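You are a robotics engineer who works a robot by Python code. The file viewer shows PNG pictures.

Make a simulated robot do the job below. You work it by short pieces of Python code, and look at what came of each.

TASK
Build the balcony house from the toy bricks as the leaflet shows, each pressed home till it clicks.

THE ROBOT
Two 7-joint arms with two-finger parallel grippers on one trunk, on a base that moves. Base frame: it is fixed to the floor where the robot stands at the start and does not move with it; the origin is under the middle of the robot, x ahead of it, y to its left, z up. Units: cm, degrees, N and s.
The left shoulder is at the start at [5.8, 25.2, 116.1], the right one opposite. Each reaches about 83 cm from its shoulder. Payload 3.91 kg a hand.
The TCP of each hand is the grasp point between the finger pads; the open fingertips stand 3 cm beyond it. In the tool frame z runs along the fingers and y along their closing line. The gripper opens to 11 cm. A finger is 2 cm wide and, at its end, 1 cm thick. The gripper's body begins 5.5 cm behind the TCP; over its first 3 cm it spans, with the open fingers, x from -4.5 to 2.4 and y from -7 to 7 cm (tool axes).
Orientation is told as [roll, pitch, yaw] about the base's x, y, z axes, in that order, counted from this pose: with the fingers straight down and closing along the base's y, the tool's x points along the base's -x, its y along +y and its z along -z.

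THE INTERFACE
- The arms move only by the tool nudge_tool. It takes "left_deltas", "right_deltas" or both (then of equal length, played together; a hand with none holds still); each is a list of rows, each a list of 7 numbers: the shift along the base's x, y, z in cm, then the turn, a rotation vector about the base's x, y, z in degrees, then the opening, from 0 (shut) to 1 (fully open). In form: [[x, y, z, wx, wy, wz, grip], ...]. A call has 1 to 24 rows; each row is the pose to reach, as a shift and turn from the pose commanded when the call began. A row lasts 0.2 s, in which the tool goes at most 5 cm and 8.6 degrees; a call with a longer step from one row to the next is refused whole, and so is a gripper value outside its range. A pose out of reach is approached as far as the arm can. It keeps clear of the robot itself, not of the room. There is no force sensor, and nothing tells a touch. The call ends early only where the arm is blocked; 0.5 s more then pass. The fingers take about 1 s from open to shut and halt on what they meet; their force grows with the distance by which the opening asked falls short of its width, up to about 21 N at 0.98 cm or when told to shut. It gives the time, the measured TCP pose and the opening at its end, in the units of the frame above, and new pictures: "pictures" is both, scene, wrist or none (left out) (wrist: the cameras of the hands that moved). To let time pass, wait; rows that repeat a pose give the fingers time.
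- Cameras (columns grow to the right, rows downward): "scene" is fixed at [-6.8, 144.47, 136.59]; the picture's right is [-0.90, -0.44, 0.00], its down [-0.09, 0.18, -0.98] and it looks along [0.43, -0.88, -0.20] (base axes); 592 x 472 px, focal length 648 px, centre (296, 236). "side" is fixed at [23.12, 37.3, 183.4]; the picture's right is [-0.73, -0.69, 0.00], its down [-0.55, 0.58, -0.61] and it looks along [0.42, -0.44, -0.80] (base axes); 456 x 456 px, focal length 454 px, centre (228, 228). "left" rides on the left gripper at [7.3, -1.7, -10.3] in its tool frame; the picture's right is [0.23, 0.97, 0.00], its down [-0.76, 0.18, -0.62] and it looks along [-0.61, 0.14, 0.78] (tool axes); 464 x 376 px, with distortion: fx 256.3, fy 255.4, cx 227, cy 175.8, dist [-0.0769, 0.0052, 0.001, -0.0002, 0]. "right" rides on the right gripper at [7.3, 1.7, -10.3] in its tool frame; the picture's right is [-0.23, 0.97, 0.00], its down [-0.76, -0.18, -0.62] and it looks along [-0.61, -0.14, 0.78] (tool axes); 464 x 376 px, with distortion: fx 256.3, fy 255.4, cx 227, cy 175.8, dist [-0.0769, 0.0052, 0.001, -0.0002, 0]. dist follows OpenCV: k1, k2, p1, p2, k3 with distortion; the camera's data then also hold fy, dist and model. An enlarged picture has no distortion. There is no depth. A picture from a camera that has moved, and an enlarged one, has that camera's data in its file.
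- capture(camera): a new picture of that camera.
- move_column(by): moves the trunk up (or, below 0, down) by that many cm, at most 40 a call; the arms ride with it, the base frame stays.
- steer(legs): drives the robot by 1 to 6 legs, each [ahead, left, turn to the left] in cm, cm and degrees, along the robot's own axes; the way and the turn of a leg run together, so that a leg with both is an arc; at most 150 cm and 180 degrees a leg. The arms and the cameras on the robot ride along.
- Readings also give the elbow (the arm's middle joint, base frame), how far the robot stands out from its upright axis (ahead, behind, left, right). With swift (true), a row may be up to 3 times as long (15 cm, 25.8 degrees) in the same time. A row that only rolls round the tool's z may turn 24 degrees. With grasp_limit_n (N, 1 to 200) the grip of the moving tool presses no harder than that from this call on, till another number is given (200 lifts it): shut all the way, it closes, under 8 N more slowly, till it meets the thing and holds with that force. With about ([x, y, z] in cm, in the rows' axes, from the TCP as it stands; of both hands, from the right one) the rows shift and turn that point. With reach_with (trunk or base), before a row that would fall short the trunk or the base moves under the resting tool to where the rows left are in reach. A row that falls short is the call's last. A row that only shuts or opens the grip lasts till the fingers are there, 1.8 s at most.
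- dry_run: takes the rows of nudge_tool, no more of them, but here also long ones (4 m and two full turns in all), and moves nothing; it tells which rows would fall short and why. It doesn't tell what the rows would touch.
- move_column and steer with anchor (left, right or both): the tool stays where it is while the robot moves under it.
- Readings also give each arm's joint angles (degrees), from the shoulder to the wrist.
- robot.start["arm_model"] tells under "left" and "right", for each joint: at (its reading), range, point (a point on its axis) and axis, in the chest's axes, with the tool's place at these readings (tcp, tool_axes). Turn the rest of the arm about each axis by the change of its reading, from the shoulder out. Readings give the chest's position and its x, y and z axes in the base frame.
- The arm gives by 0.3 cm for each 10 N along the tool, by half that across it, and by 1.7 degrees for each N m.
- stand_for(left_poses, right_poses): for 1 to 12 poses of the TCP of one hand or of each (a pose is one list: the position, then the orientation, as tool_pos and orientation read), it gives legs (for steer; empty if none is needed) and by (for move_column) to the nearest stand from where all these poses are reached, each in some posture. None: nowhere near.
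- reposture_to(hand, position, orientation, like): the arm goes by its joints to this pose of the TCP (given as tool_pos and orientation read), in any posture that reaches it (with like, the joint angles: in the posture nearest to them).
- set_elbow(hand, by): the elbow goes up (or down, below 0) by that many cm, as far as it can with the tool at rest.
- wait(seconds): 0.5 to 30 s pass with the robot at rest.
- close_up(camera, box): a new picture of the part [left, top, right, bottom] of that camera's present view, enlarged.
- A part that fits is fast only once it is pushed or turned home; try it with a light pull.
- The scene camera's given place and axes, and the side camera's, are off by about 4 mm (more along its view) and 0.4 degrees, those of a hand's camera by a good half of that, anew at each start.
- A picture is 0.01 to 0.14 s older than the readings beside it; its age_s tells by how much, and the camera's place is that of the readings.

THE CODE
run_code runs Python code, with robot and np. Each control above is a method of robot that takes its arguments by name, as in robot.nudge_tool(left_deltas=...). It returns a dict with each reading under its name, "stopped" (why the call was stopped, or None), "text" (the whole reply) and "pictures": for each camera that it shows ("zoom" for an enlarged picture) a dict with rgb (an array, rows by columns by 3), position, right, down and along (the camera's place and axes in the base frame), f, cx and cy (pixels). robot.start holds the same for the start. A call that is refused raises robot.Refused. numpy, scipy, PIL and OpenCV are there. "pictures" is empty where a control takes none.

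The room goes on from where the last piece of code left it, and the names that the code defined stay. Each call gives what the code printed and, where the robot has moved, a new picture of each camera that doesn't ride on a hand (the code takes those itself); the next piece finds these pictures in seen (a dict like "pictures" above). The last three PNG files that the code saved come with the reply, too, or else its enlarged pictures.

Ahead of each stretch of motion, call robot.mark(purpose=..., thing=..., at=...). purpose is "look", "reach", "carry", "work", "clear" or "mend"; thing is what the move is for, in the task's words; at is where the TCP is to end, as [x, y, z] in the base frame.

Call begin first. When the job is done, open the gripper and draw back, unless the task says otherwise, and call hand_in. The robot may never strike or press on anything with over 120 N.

Request:
begin()

```text
The code runs in /workdir/runs/start0.
time: 0.0
left_tool_pos: [28.3, 9.92, 122.88]
left_orientation: [0.0, 0.0, 0.2]
left_finger_gap: 11.0
left_joint angles: [147.2, 30.1, -72.3, 119.4, 132.7, -102.5, 98.9]
left_elbow: [30.51, 39.41, 133.13]
right_tool_pos: [38.79, -19.02, 114.63]
right_orientation: [0.0, 0.1, 0.0]
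right_finger_gap: 11.01
right_joint angles: [136.1, 46.3, -82.7, 118.6, -65.3, 102.4, -104.0]
right_elbow: [28.94, -47.11, 125.47]
trunk travel left (down, up): [-42.3, 9.2]
robot x, y, heading: [-0.24, 0.1, 0.1]
stands out: [43.3, 28.1, 46.4, 53.9]
chest position: [4.0, -0.03, 116.93]
chest axes: [[0.911, 0.0, -0.4124], [0.0, 1.0, 0.0], [0.4124, 0.0, 0.911]]
at 0 s; pictures: scene, side
```

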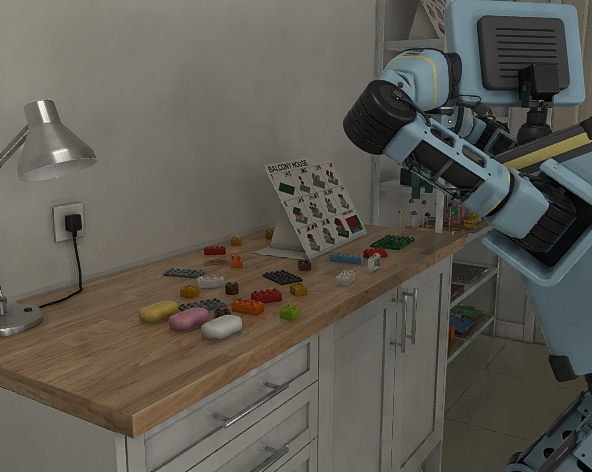

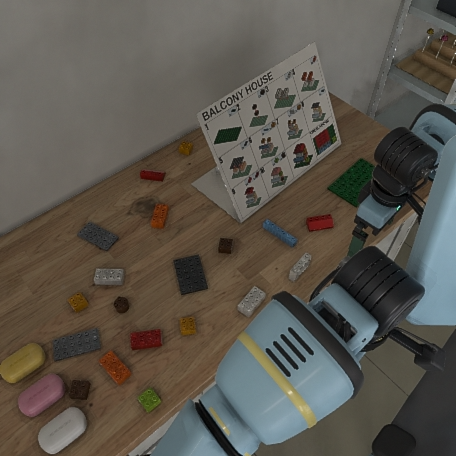

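```python
from PIL import Image
import cv2, json
def save(p,name,scale=1):
    im=Image.fromarray(p['rgb'] if isinstance(p,dict) else p)
    if scale!=1: im=im.resize((int(im.width*scale),int(im.height*scale)),Image.LANCZOS)
    im.save(name)
print(robot.start.keys())
print(robot.start['arm_model'])
r=robot.close_up(camera='side',box=[190,35,350,225]); z=r['pictures']['zoom']; print(z['rgb'].shape, {k:v for k,v in z.items() if k!='rgb'})
save(z,'a.png')
r=robot.capture(camera='left'); print(r['text']); save(r['pictures']['left'],'l.png',2)
r=robot.capture(camera='right'); save(r['pictures']['right'],'r.png',2)
```

```text
dict_keys(['stopped', 'text', 'time', 'left_tool_pos', 'left_orientation', 'left_finger_gap', 'left_joint angles', 'left_elbow', 'right_tool_pos', 'right_orientation', 'right_finger_gap', 'right_joint angles', 'right_elbow', 'trunk travel left (down, up)', 'robot x, y, heading', 'stands out', 'chest position', 'chest axes', 'pictures', 'arm_model'])
{'left': {'at': [147.21, 30.15, -72.29, 119.43, 132.66, -102.49, 98.93], 'range': [[-66.0, 170.0], [-23.0, 147.0], [-147.0, 147.0], [2.0, 144.0], [-164.0, 164.0], [-115.0, 115.0], [-172.0, 172.0]], 'point': [[2.0, 18.2, 0.0], [2.0, 25.2, 0.0], [6.68, 30.21, 7.26], [17.59, 39.44, 25.89], [16.59, 30.06, 29.97], [11.84, 9.92, 32.83], [14.11, 9.91, 27.82]], 'axis': [[0.0, -1.0, 0.0], [-0.8407, 0.0, 0.5415], [-0.4683, -0.5022, -0.727], [0.8836, -0.263, -0.3874], [0.2271, 0.9642, -0.1366], [-0.8999, 0.1542, -0.408], [-0.4126, 0.002, 0.9109]], 'slides': [False, False, False, False, False, False, False], 'tcp': [19.68, 9.88, 15.52], 'tool_axes': [[-0.9109, -0.0011, -0.4126], [-0.0002, 1.0, -0.0023], [0.4126, -0.002, -0.9109]]}, 'right': {'at': [136.12, 46.33, -82.67, 118.61, -65.27, 102.4, -103.99], 'range': [[-66.0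, 170.0], [-23.0, 147.0], [-147.0, 147.0], [2.0, 144.0], [-164.0, 164.0], [-115.0, 115.0], [-172.0, 172.0]], 'point': [[2.0, -18.2, 0.0], [2.0, -25.2, 0.0], [6.78, -32.42, 4.97], [19.14, -47.22, 18.38], [22.23, -38.82, 23.44], [24.88, -19.03, 29.57], [27.15, -19.03, 24.56]], 'axis': [[0.0, -1.0, 0.0], [0.7208, 0.0, -0.6931], [0.4786, -0.7234, 0.4977], [-0.7789, -0.0881, 0.6209], [0.1266, 0.9476, 0.2932], [-0.8838, 0.242, -0.4005], [0.4127, 0.0, -0.9108]], 'slides': [False, False, False, False, False, False, False], 'tcp': [32.72, -19.03, 12.26], 'tool_axes': [[-0.9108, 0.0003, -0.4127], [0.0003, 1.0, 0.0001], [0.4127, 0.0, -0.9108]]}}
(456, 456, 3) {'position': array([ 23.12,  37.3 , 183.4 ]), 'right': array([-0.7263, -0.6874,  0.    ]), 'down': array([-0.5471,  0.5781, -0.6054]), 'along': array([ 0.4161, -0.4397, -0.796 ]), 'f': 1089.9, 'cx': 127.2, 'cy': 463.2, 'age_s': 0.029}
taken
at 0 s; pictures: a.png, l.png, r.png
```

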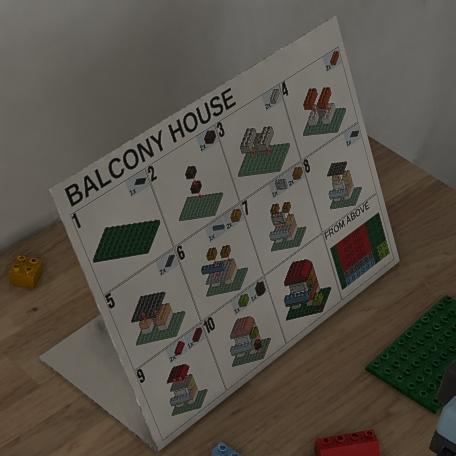

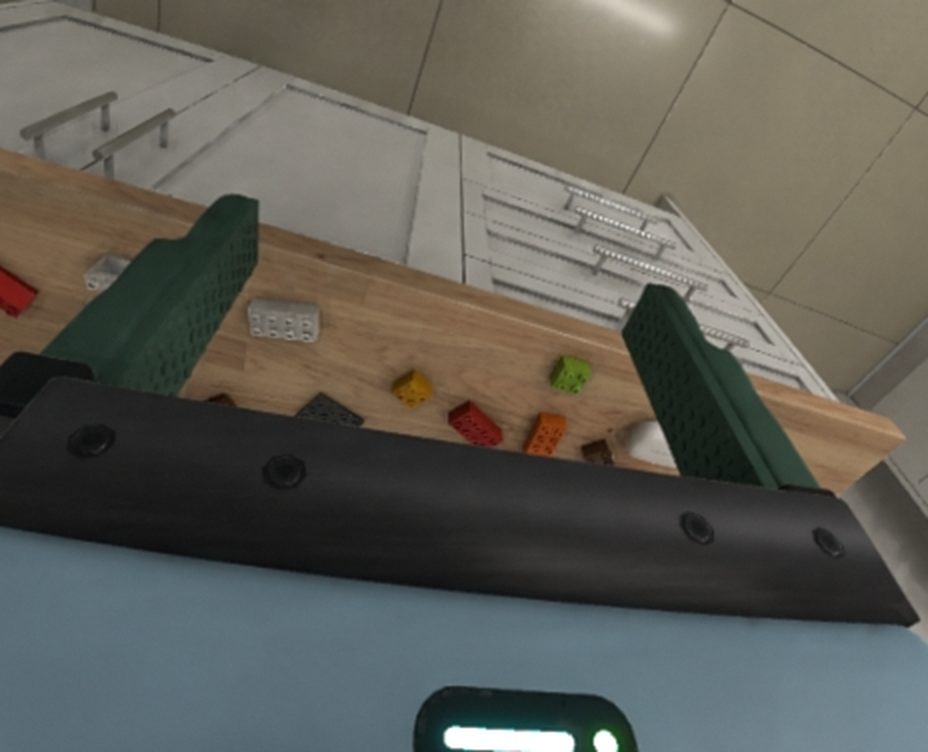

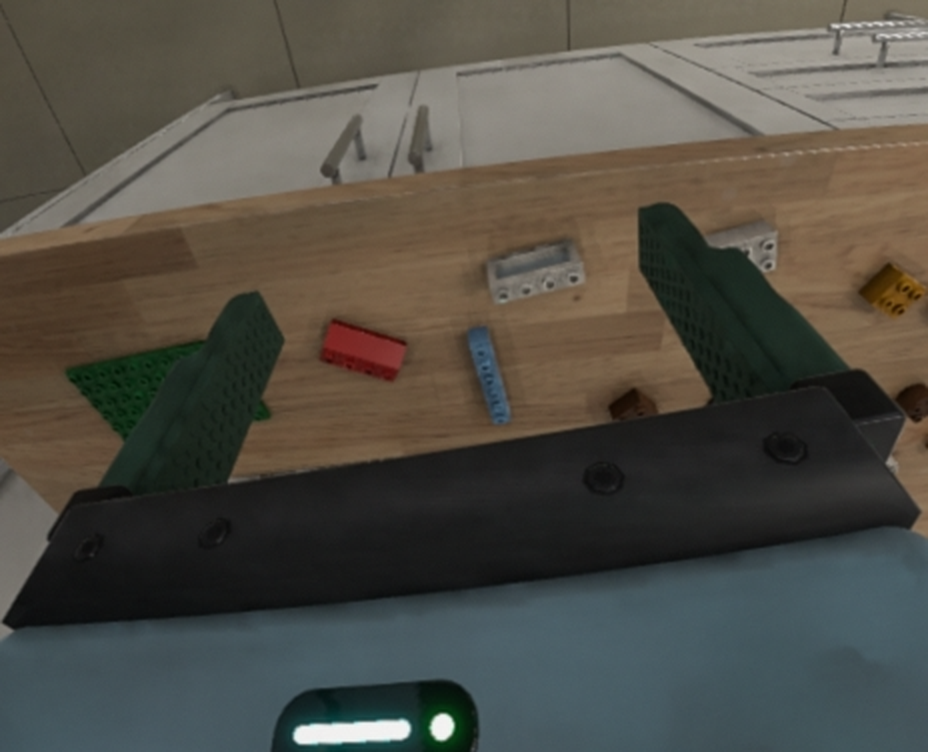

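```python
def zoom(cam,box):
    return robot.close_up(camera=cam,box=[float(b) for b in box])['pictures']['zoom']
def mosaic(cam,x0,y0,nx,ny,w=76,h=76):
    rows=[]
    for j in range(ny):
        rows.append(np.hstack([zoom(cam,[x0+i*w,y0+j*h,x0+(i+1)*w,y0+(j+1)*h])['rgb'] for i in range(nx)]))
    return np.vstack(rows)
M=mosaic('side',195,40,2,3)
print(M.shape)
save(M,'a.png')
z=zoom('scene',[260,155,372,260]); print(z['rgb'].shape, z['f'],z['cx'],z['cy']); save(z,'b.png',2)
```

```text
(1368, 912, 3)
(472, 592, 3) 2914.7 206.1 364.1
at 0 s; pictures: a.png, b.png
```

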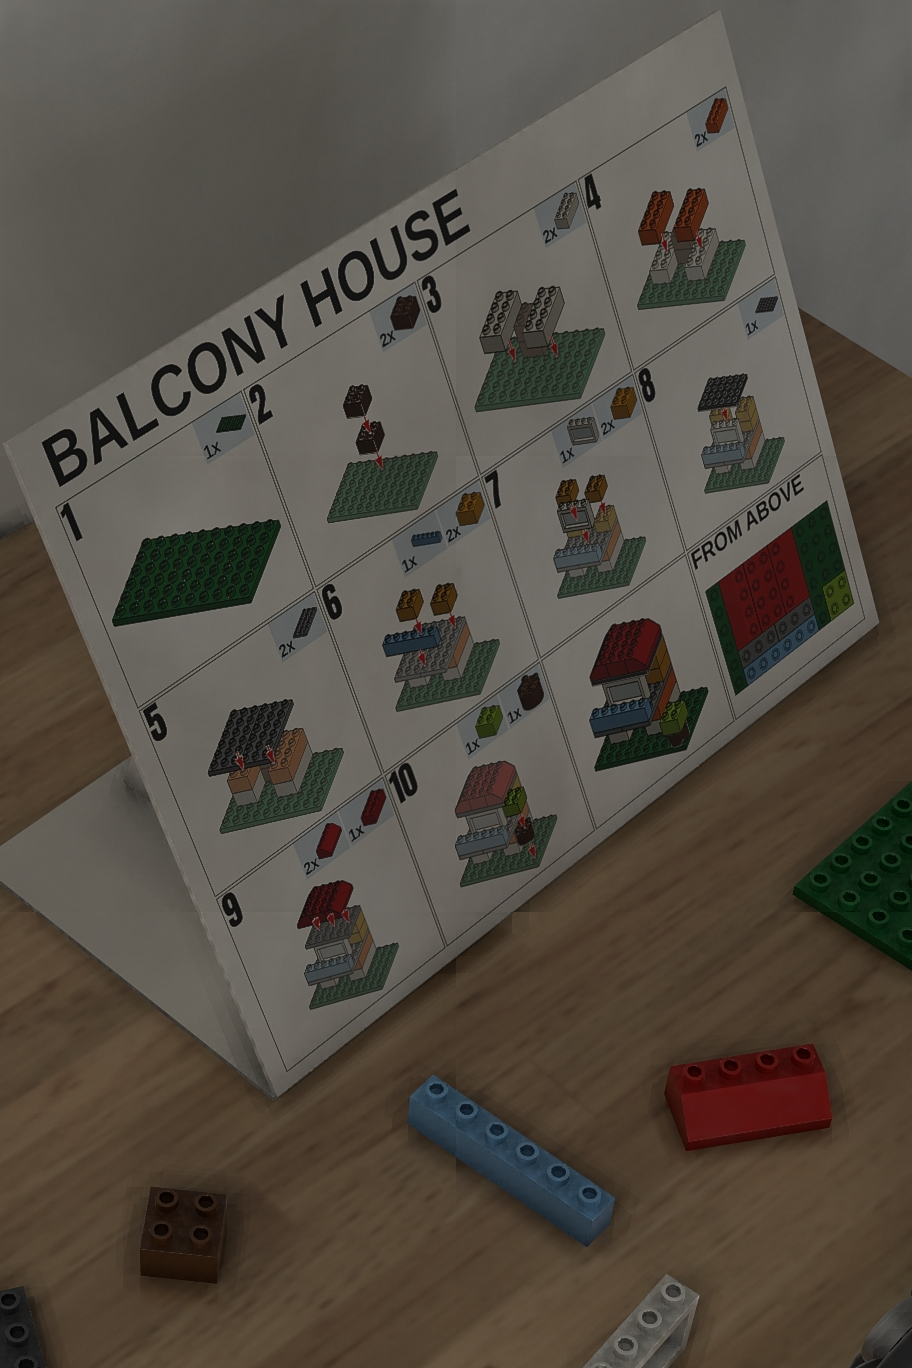

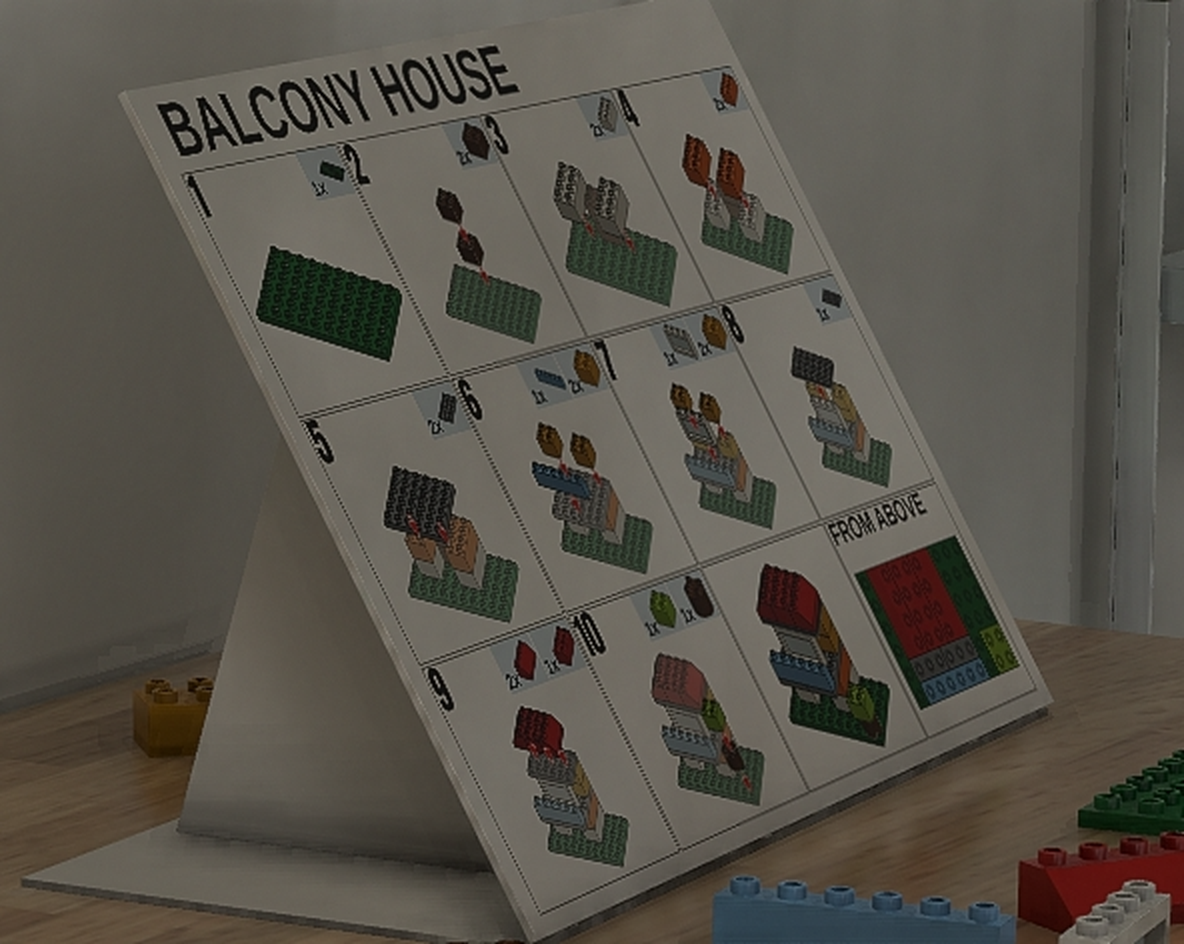

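```python
S0=robot.start['pictures']
def ray(p,u,v):
    if 'dist' in p and p['dist'] is not None and np.any(np.array(p['dist'])!=0):
        K=np.array([[p['f'],0,p['cx']],[0,p.get('fy',p['f']),p['cy']],[0,0,1.]])
        x,y=cv2.undistortPoints(np.array([[[u,v]]],float),K,np.array(p['dist'],float))[0,0]
    else:
        x=(u-p['cx'])/p['f']; y=(v-p['cy'])/p.get('fy',p['f'])
    d=np.array(p['along'])+x*np.array(p['right'])+y*np.array(p['down'])
    return np.array(p['position'],float),d/np.linalg.norm(d)
def onz(p,u,v,z):
    o,d=ray(p,u,v); return o+d*(z-o[2])/d[2]
def proj(p,X):
    X=np.atleast_2d(np.array(X,float))-np.array(p['position'])
    zc=X@np.array(p['along']); x=X@np.array(p['right'])/zc; y=X@np.array(p['down'])/zc
    if 'dist' in p and p['dist'] is not None:
        k1,k2,p1,p2,k3=p['dist']; r2=x*x+y*y; k=1+k1*r2+k2*r2**2+k3*r2**3
        x,y=x*k+2*p1*x*y+p2*(r2+2*x*x), y*k+p1*(r2+2*y*y)+2*p2*x*y
    return np.stack([x*p['f']+p['cx'],y*p.get('fy',p['f'])+p['cy']],1)
def tri(*obs):
    A=np.zeros((3,3));b=np.zeros(3);R=[ray(*o) for o in obs]
    for o,d in R:
        P=np.eye(3)-np.outer(d,d);A+=P;b+=P@o
    X=np.linalg.solve(A,b)
    return X,[round(float(np.linalg.norm(np.cross(X-o,d))),2) for o,d in R]
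np.set_printoptions(precision=2,suppress=True,linewidth=160)
side=S0['side'];scene=S0['scene']
print({k:v for k,v in side.items() if k!='rgb'})
cs=[(5,443),(721,11),(878,623),(276,1096)]
cz=[(120,94),(706,-8),(1053,703),(529,945)]
C=[]
for a,b in zip(cs,cz):
    X,e=tri((side,195+a[0]/6,40+a[1]/6),(z,b[0]/2,b[1]/2));C.append(X);print(X,e)
print(np.linalg.norm(C[0]-C[1]),np.linalg.norm(C[1]-C[2]),np.linalg.norm(C[2]-C[3]),np.linalg.norm(C[3]-C[0]))
W,H=1800,1350
Hm=cv2.getPerspectiveTransform(np.float32(cs),np.float32([(0,0),(W,0),(W,H),(0,H)]))
L=cv2.warpPerspective(M,Hm,(W,H),flags=cv2.INTER_CUBIC)
L=np.clip(L.astype(float)*2.1,0,255).astype(np.uint8)
save(L,'a.png')
```

```text
{'position': array([ 23.12,  37.3 , 183.4 ]), 'right': array([-0.73, -0.69,  0.  ]), 'down': array([-0.55,  0.58, -0.61]), 'along': array([ 0.42, -0.44, -0.8 ]), 'f': 454.1, 'cx': 228.0, 'cy': 228.0, 'age_s': 0.029}
[ 83.06 -16.19 119.22] [0.32, 0.32]
[ 80.79 -56.73 119.68] [0.53, 0.53]
[ 66.63 -57.05  93.7 ] [0.59, 0.59]
[ 68.71 -16.08  93.18] [0.34, 0.34]
40.612646686335026 29.59195423292172 41.02000408528226 29.727900395418377
at 0 s; pictures: a.png
```

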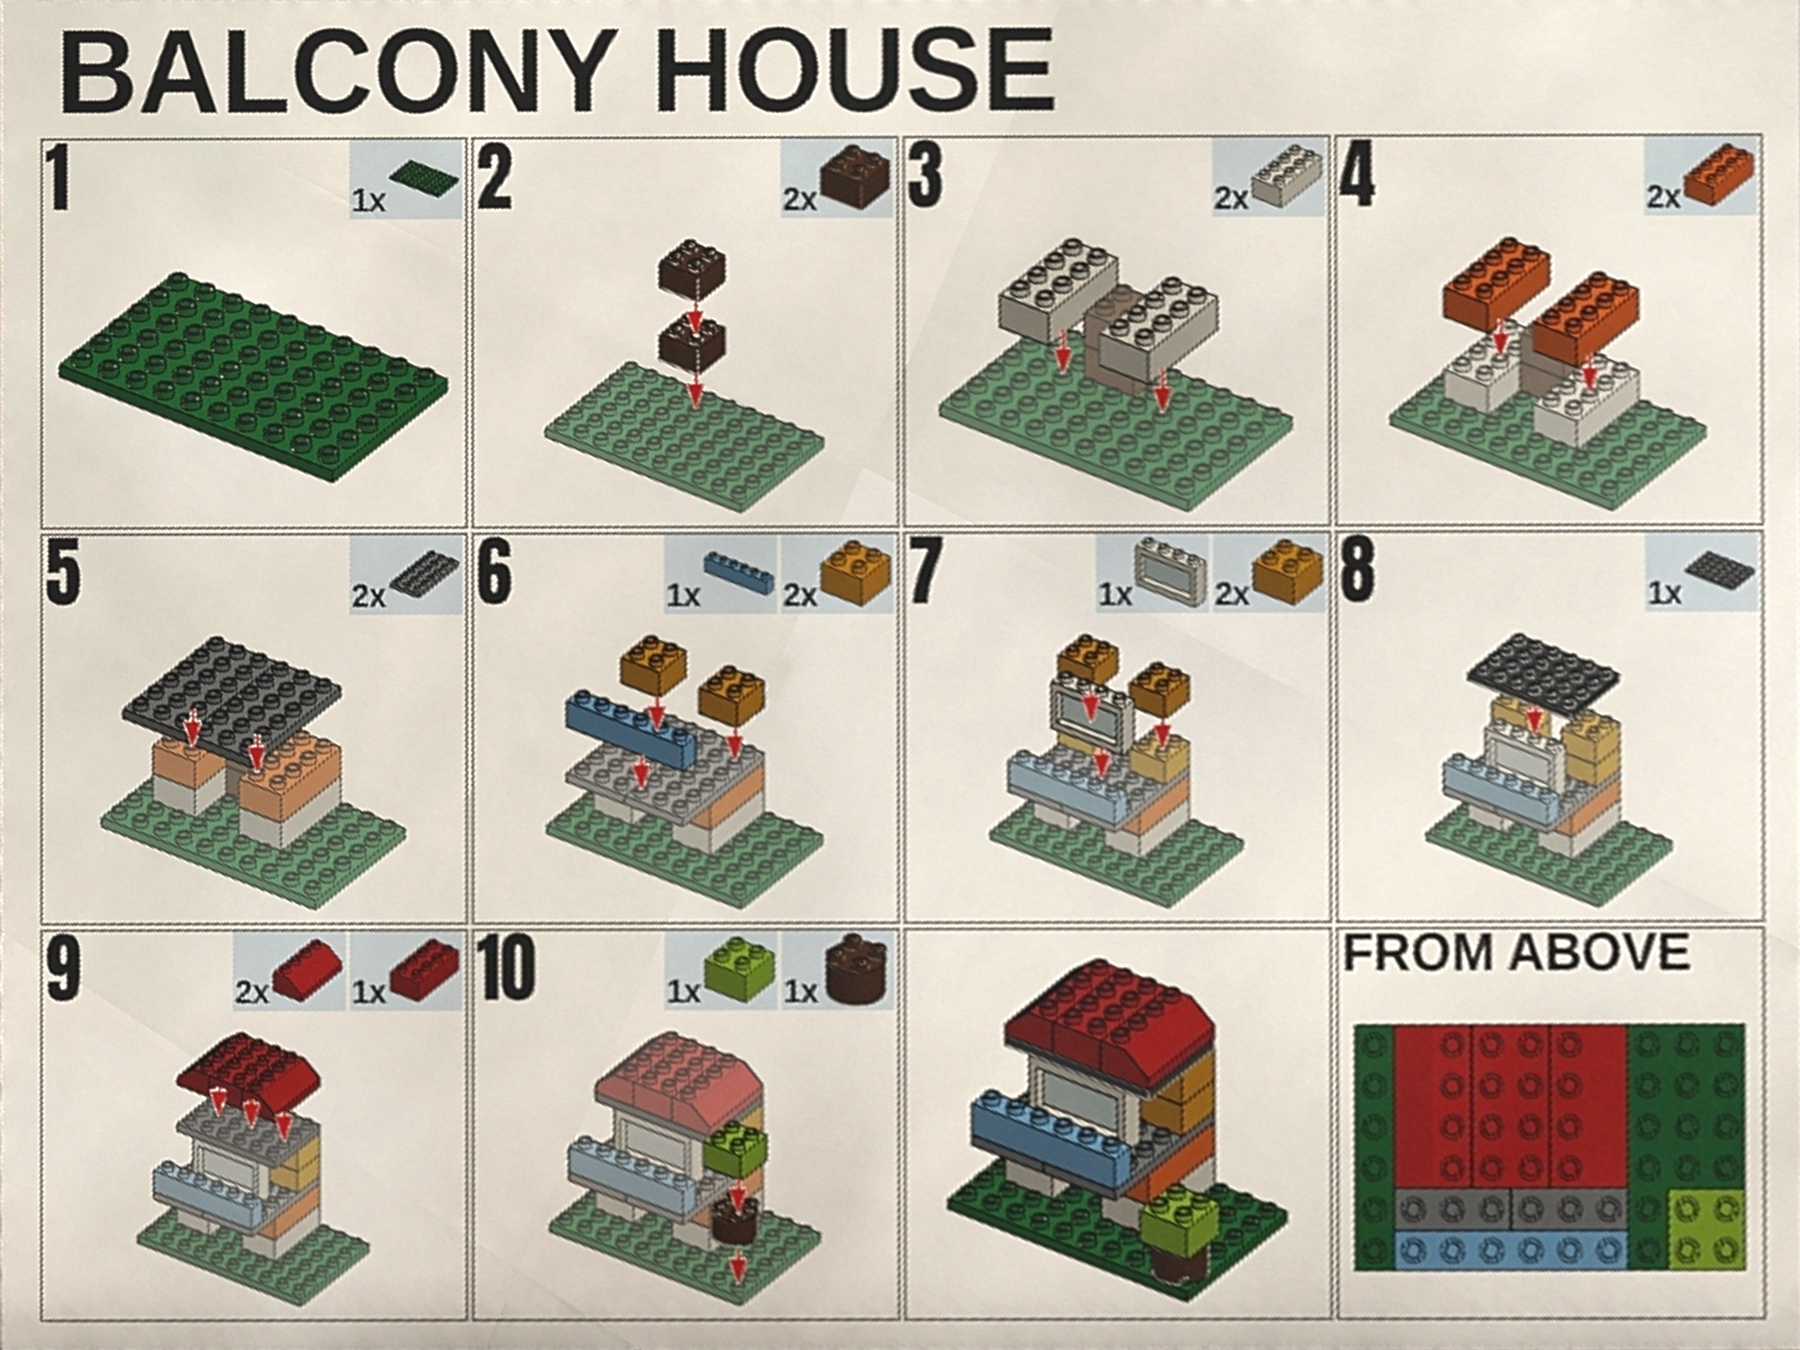

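```python
Li=Image.fromarray(L)
def panel(i,j): 
    return np.array(Li.crop((40+431*i,200+396*j,40+431*(i+1),132+396*(j+1))).resize((862,656),Image.LANCZOS))
save(np.vstack([np.hstack([panel(1,0),panel(2,0)]),np.hstack([panel(3,0),panel(0,1)])]),'a.png')
save(np.vstack([np.hstack([panel(1,1),panel(2,1)]),np.hstack([panel(3,1),panel(0,2)])]),'b.png')
M2=mosaic('side',0,130,5,4)
save(np.clip(M2*1.6,0,255).astype(np.uint8),'c.png',0.8)
```

```text
at 0 s; pictures: a.png, b.png, c.png
```

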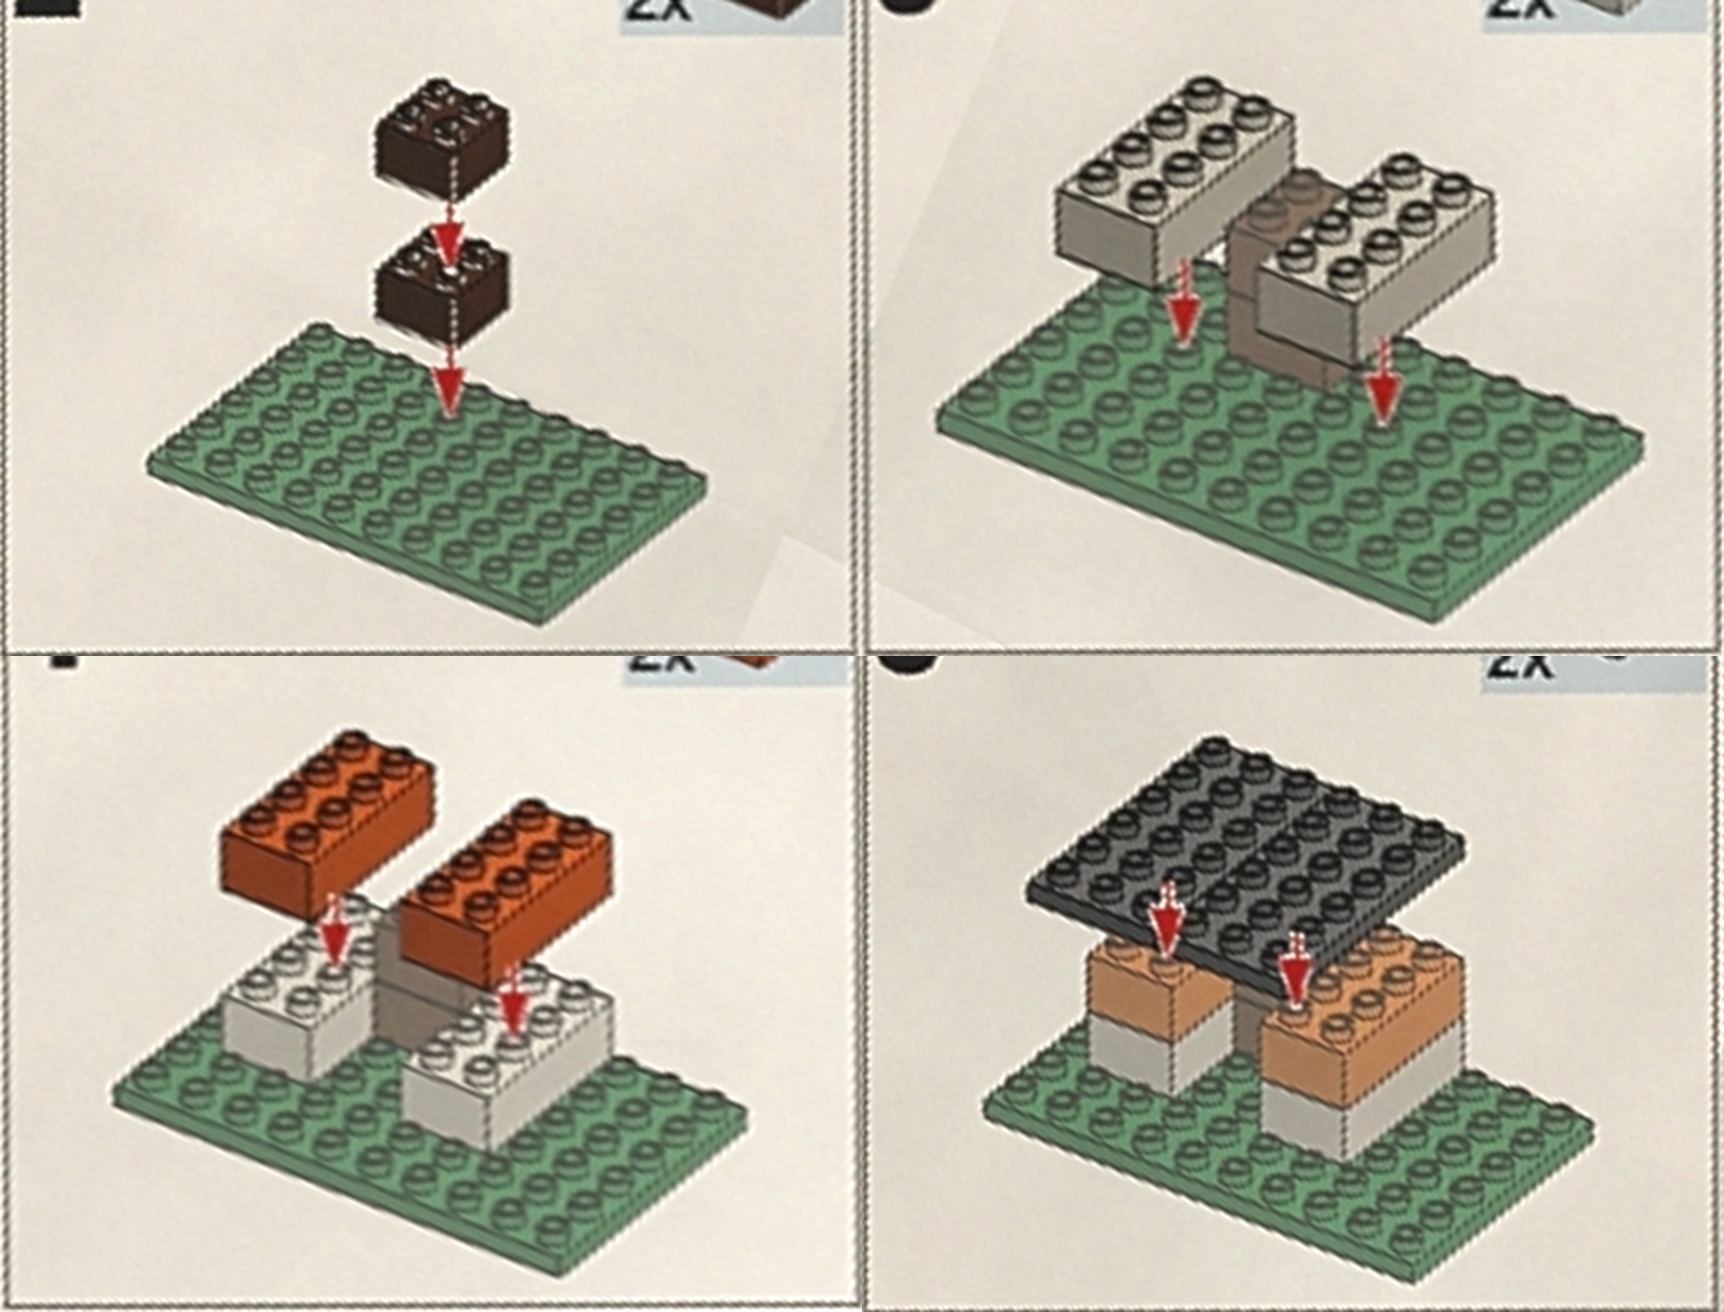

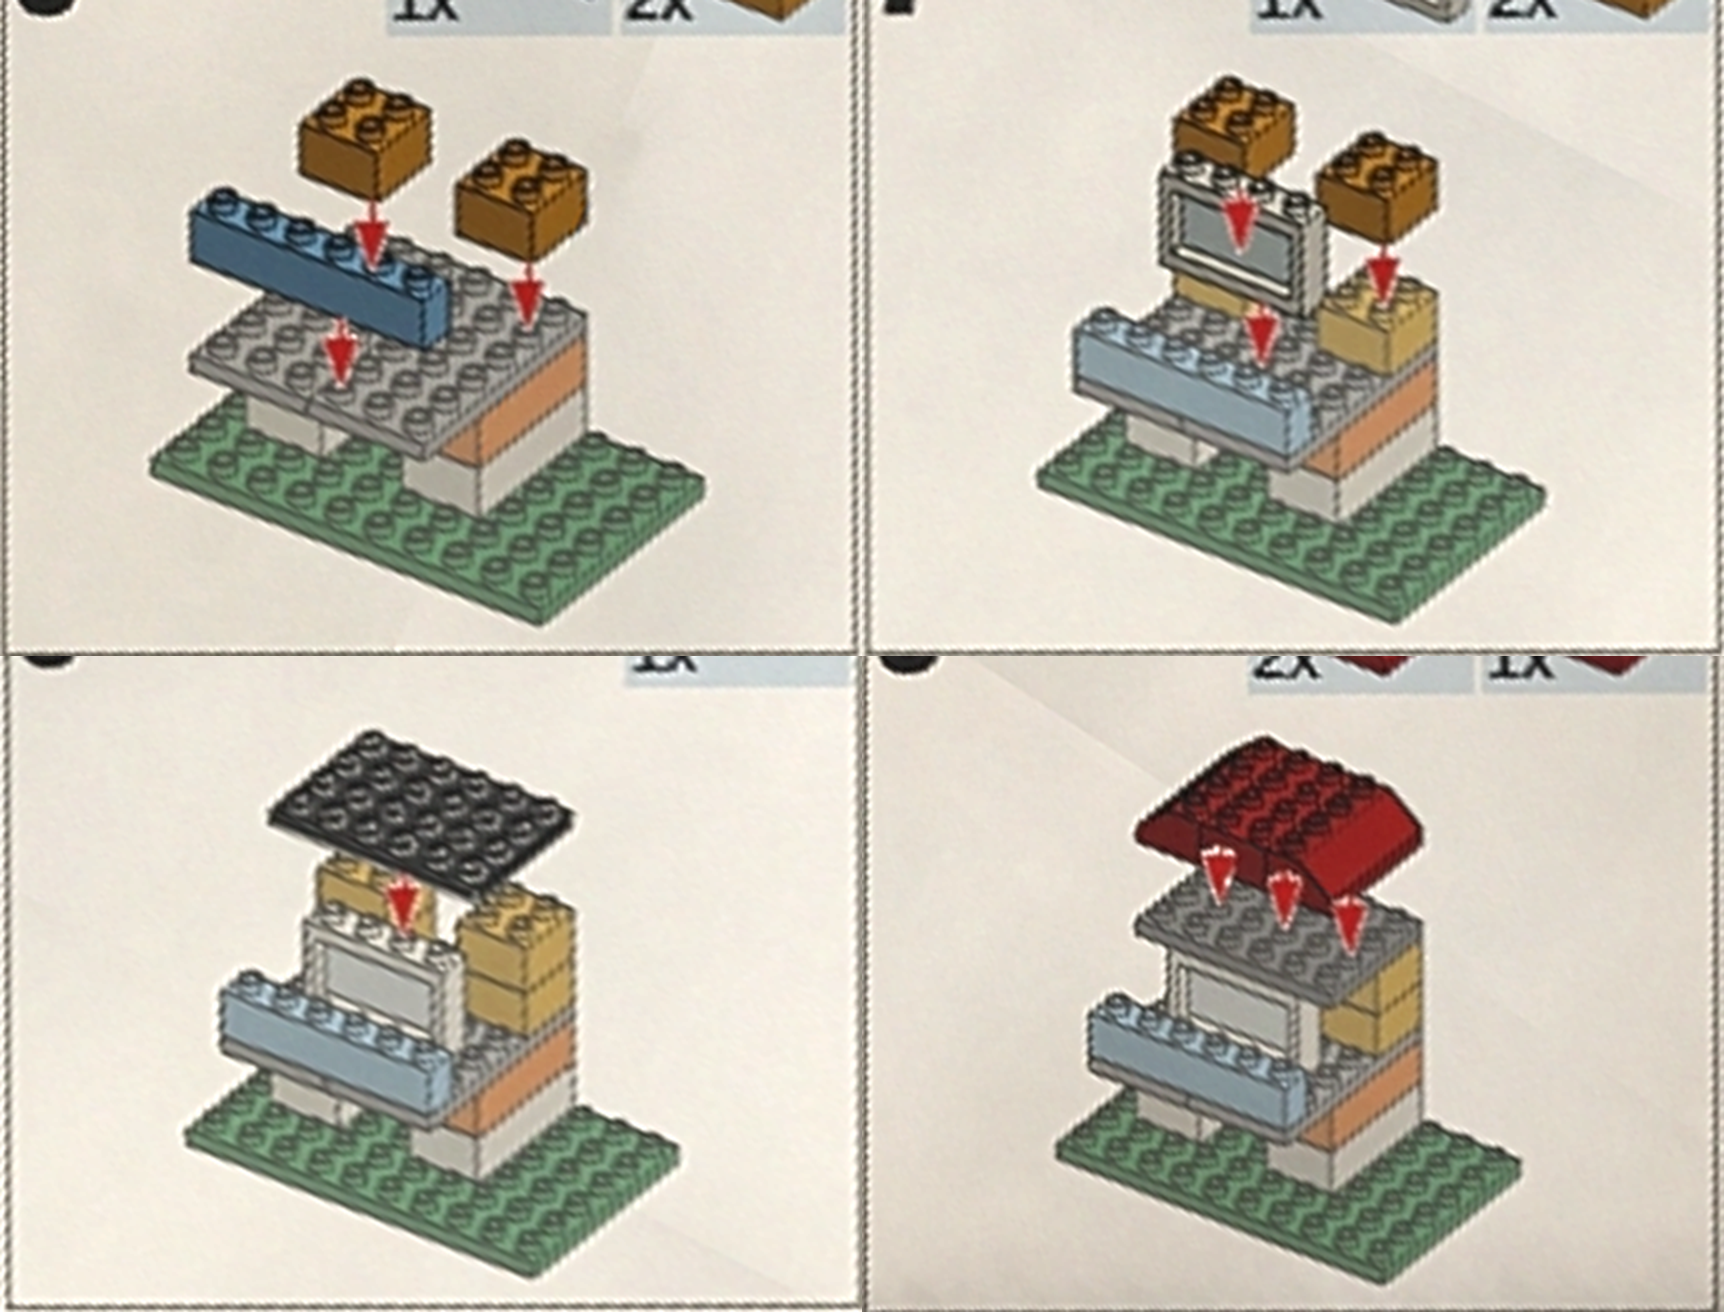

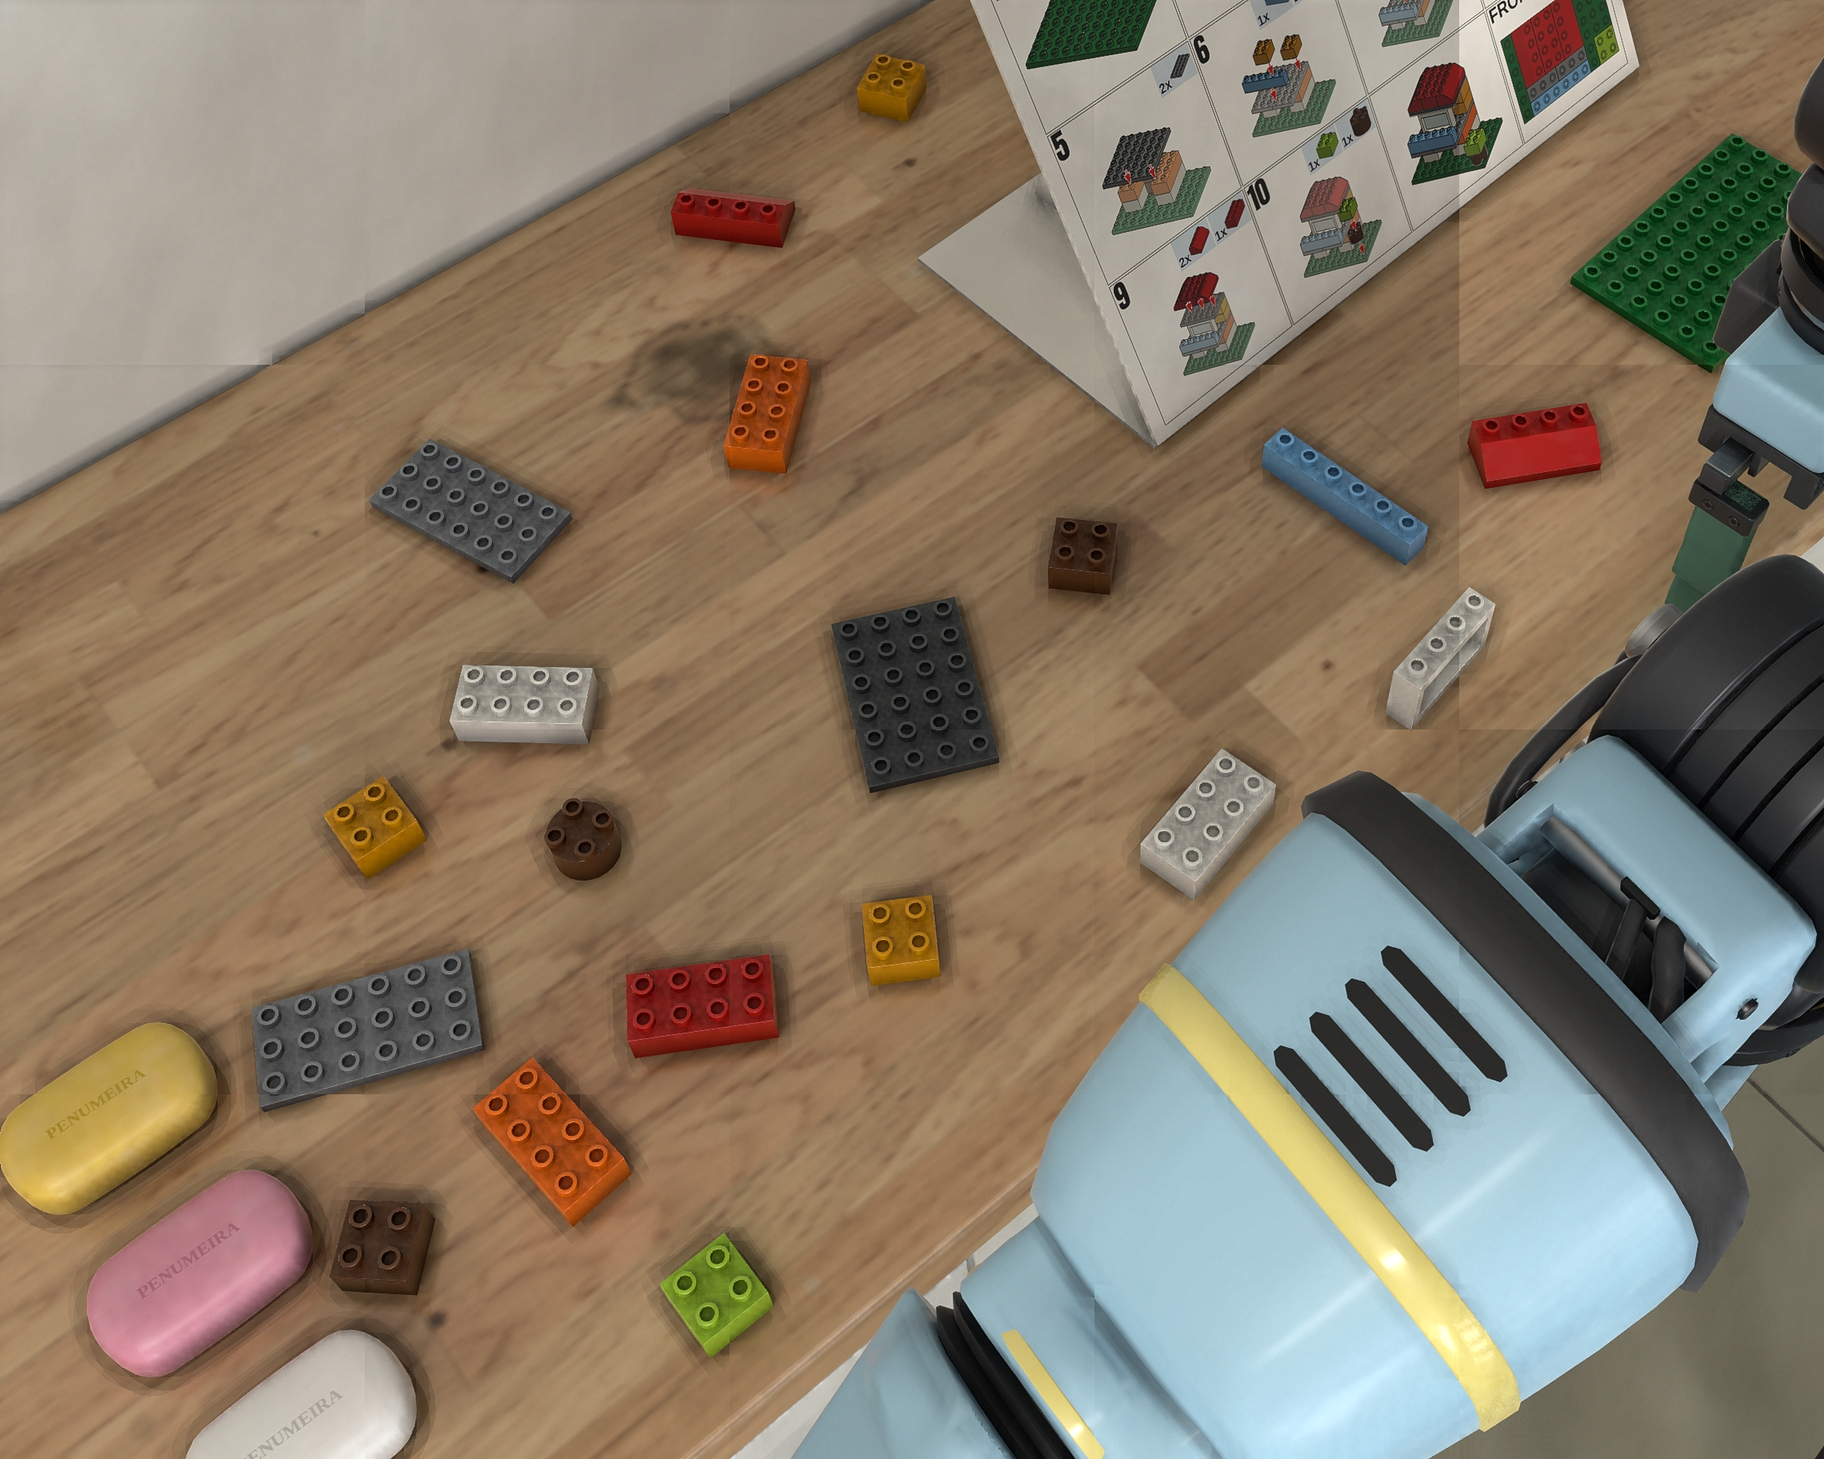

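```python
def mosaicp(cam,x0,y0,nx,ny):
    # 6x mosaic that is itself a pinhole picture
    base=robot.capture(camera=cam)['pictures'][cam]
    Hh,Ww=base['rgb'].shape[:2]
    w,h=Ww/6,Hh/6
    rows=[];first=None
    for j in range(ny):
        row=[]
        for i in range(nx):
            zz=zoom(cam,[x0+i*w,y0+j*h,x0+(i+1)*w,y0+(j+1)*h])
            if first is None: first=zz
            if j==0 or i==0: print(i,j,zz['f'],zz['cx'],zz['cy'])
            row.append(zz['rgb'])
        rows.append(np.hstack(row))
    p=dict(first);p['rgb']=np.vstack(rows);return p
SC=mosaicp('scene',130,200,3,2)
save(np.clip(SC['rgb']*1.5,0,255).astype(np.uint8),'a.png')
```

```text
0 0 3888.8 995.6 215.9
1 0 3888.8 404.0 215.9
2 0 3888.8 -187.7 215.9
0 1 3889.1 995.7 -255.8
at 0 s; pictures: a.png
```

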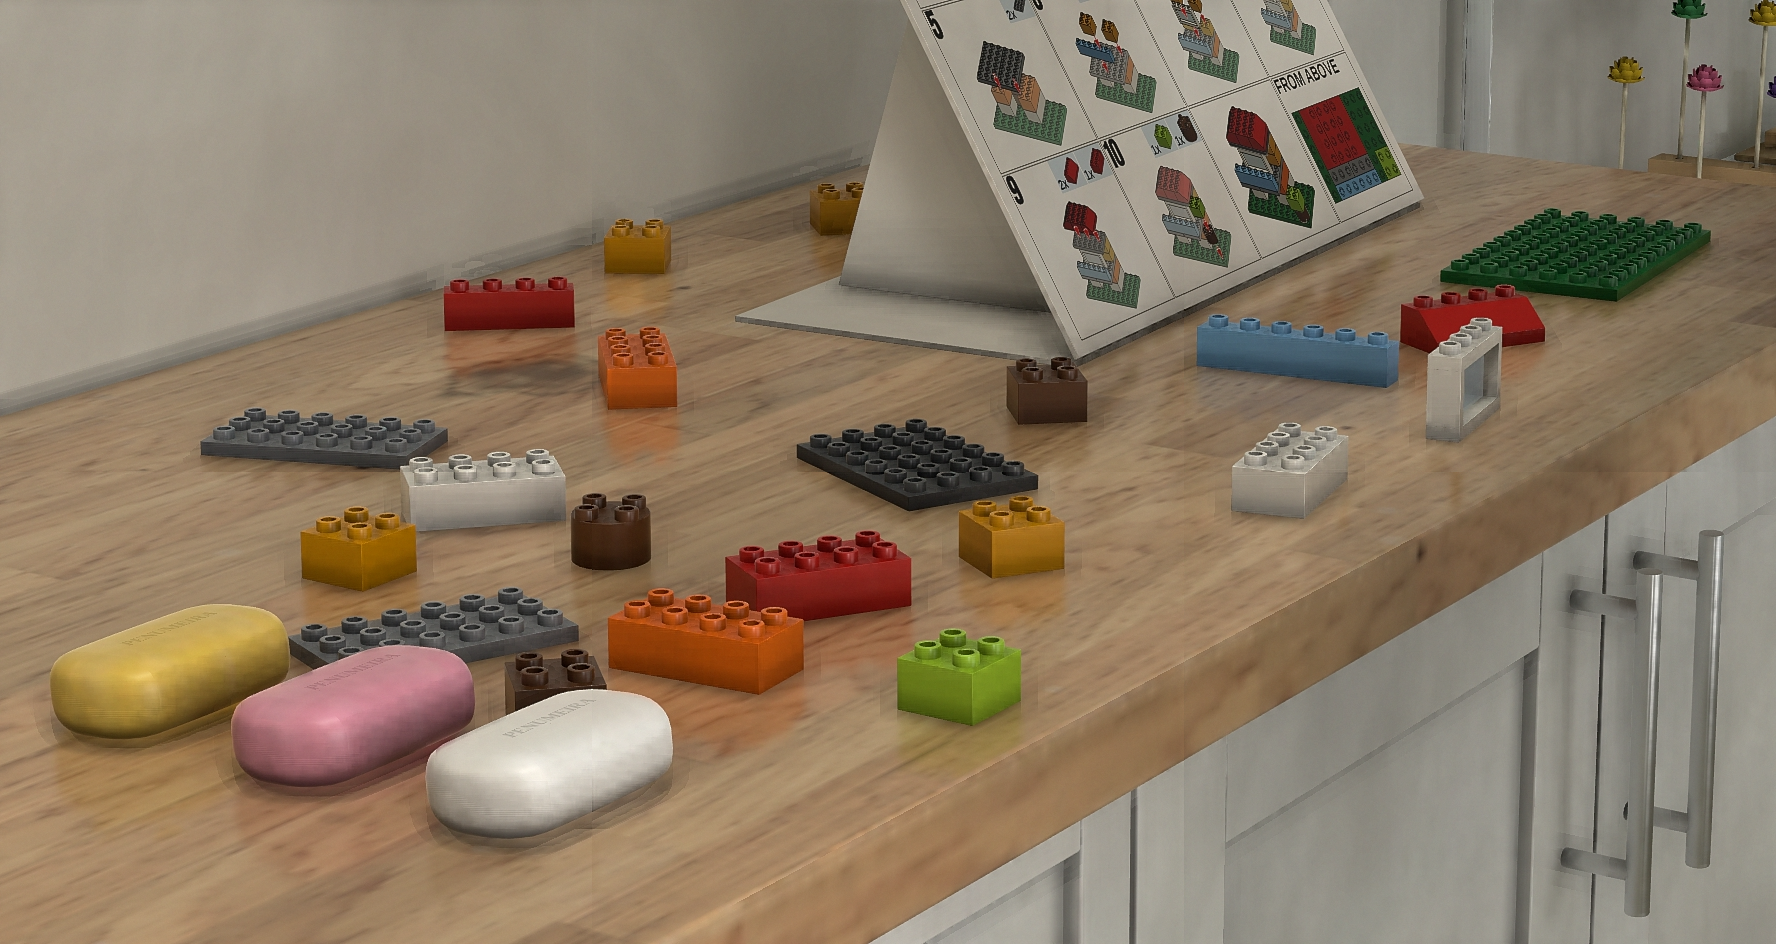

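```python
SD=mosaicp('side',0,130,5,4)
# studs in c.png (scale .8) and scene mosaic
pairs={'lime':[((718,1256),(991,640)),((741,1287),(966,653)),((708,1313),(927,646)),((683,1282),(953,634))],
'red':[((642,985),(750,551)),((752,969),(868,535)),((753,1003),(884,547)),((643,1019),(767,563))],
'blue':[((1285,439),(1218,318)),((1408,521),(1378,336))],
'slopeB':[((686,198),(459,283)),((767,208),(557,281))],
'slopeA':[((1491,425),(1420,298)),((1579,409),(1505,288))],
'black':[((848,628),(916,423)),((978,742),(1013,465)),((880,764),(914,480))],
}
pairs['lime']=[((718,1256),(953,634)),((741,1287),(991,640)),((708,1313),(966,653)),((683,1282),(927,646))]
pairs['black']=[((848,628),(820,438)),((942,607),(916,423)),((978,742),(1013,465)),((880,764),(914,480))]
for k,v in pairs.items():
    P=[]
    for a,b in v:
        X,e=tri((SD,a[0]/.8,a[1]/.8),(SC,*b));P.append(X);print(k,X,e)
    print('  d',[round(np.linalg.norm(P[i]-P[i-1]),2) for i in range(len(P))])
```

```text
0 0 2724.6 1368.0 588.0
1 0 2724.6 912.0 588.0
2 0 2724.6 456.0 588.0
3 0 2724.6 0.0 588.0
4 0 2724.6 -456.0 588.0
0 1 2724.6 1368.0 132.0
0 2 2724.6 1368.0 -324.0
0 3 2724.6 1368.0 -780.0
lime [53.01 27.33 94.49] [0.3, 0.3]
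lime [51.41 27.5  94.54] [0.29, 0.29]
lime [51.61 29.06 94.49] [0.29, 0.29]
lime [53.22 28.95 94.5 ] [0.32, 0.32]
  d [np.float64(1.64), np.float64(1.61), np.float64(1.57), np.float64(1.62)]
red [64.22 22.04 94.65] [0.26, 0.26]
red [61.26 18.27 94.68] [0.32, 0.32]
red [60.05 19.26 94.63] [0.33, 0.33]
red [62.98 22.99 94.61] [0.29, 0.29]
  d [np.float64(1.57), np.float64(4.8), np.float64(1.56), np.float64(4.74)]
blue [ 63.11 -19.83  95.04] [0.46, 0.46]
blue [ 55.28 -20.19  94.9 ] [0.5, 0.5]
  d [np.float64(7.84), np.float64(7.84)]
slopeB [98.68 -9.62 95.28] [0.3, 0.3]
slopeB [ 94.78 -12.25  95.25] [0.34, 0.34]
  d [np.float64(4.71), np.float64(4.71)]
slopeA [ 55.98 -27.85  95.05] [0.45, 0.45]
slopeA [ 53.21 -31.92  95.  ] [0.56, 0.56]
  d [np.float64(4.92), np.float64(4.92)]
black [71.78  2.99 93.64] [0.34, 0.34]
black [69.28 -1.04 93.66] [0.38, 0.38]
black [62.58  3.09 93.58] [0.4, 0.4]
black [65.11  7.1  93.61] [0.35, 0.35]
  d [np.float64(7.84), np.float64(4.75), np.float64(7.87), np.float64(4.75)]
at 0 s; pictures: 057_zoom.png, 058_zoom.png, 059_zoom.png
```

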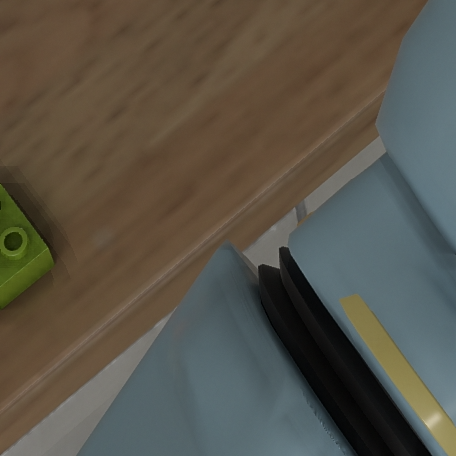

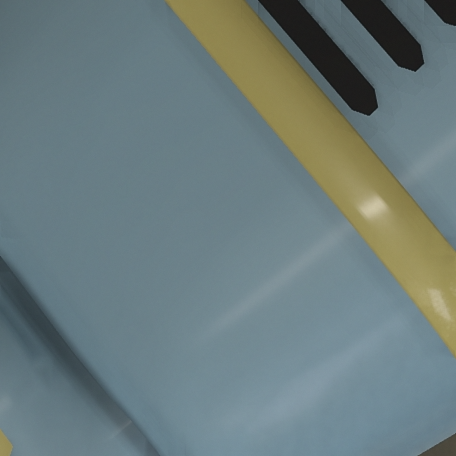

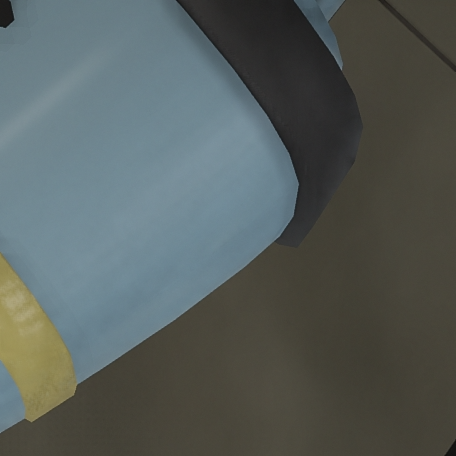

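```python
def mos(cam,x0,y0,nx,ny,k=6):
    Hh,Ww={'side':(456,456),'scene':(472,592)}.get(cam,(376,464))
    w,h=Ww/k,Hh/k
    tiles=[]
    for j in range(ny):
        for i in range(nx):
            tiles.append(zoom(cam,[x0+i*w,y0+j*h,x0+(i+1)*w,y0+(j+1)*h]))
    return tiles
T=mos('right',20,100,5,2)
print([(t['f'],t.get('fy'),t['cx'],t['cy']) for t in T]); print({k:v for k,v in T[0].items() if k!='rgb'})
save(np.vstack([np.hstack([t['rgb'] for t in T[:5]]),np.hstack([t['rgb'] for t in T[5:]])]),'a.png',0.8)
RT0=T
T=mos('left',20,110,4,2); LT0=T
save(np.vstack([np.hstack([t['rgb'] for t in T[:4]]),np.hstack([t['rgb'] for t in T[4:]])]),'b.png')
p=robot.capture(camera='right')['pictures']['right'];print({k:v for k,v in p.items() if k!='rgb'})
```

```text
[(1349.3, None, 1160.7, 439.4), (1469.2, None, 764.8, 452.5), (1522.9, None, 314.2, 457.7), (1496.5, None, -146.1, 455.4), (1397.7, None, -565.6, 444.8), (1369.2, None, 1170.9, 87.7), (1483.6, None, 767.8, 82.3), (1530.6, None, 313.9, 80.3), (1507.7, None, -147.3, 81.1), (1415.8, None, -572.9, 85.5)]
{'position': array([ 31.52, -17.36, 125.07]), 'right': array([0.23, 0.97, 0.  ]), 'down': array([ 0.76, -0.18,  0.62]), 'along': array([ 0.61, -0.14, -0.78]), 'f': 1349.3, 'cx': 1160.7, 'cy': 439.4, 'age_s': 0.031}
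{'position': array([ 31.52, -17.36, 125.07]), 'right': array([0.23, 0.97, 0.  ]), 'down': array([ 0.76, -0.18,  0.62]), 'along': array([ 0.61, -0.14, -0.78]), 'f': 256.3, 'cx': 227.0, 'cy': 175.8, 'fy': 255.4, 'dist': array([-0.08,  0.01,  0.  , -0.  ,  0.  ]), 'model': 'radial', 'age_s': 0.031}
at 0 s; pictures: a.png, b.png
```

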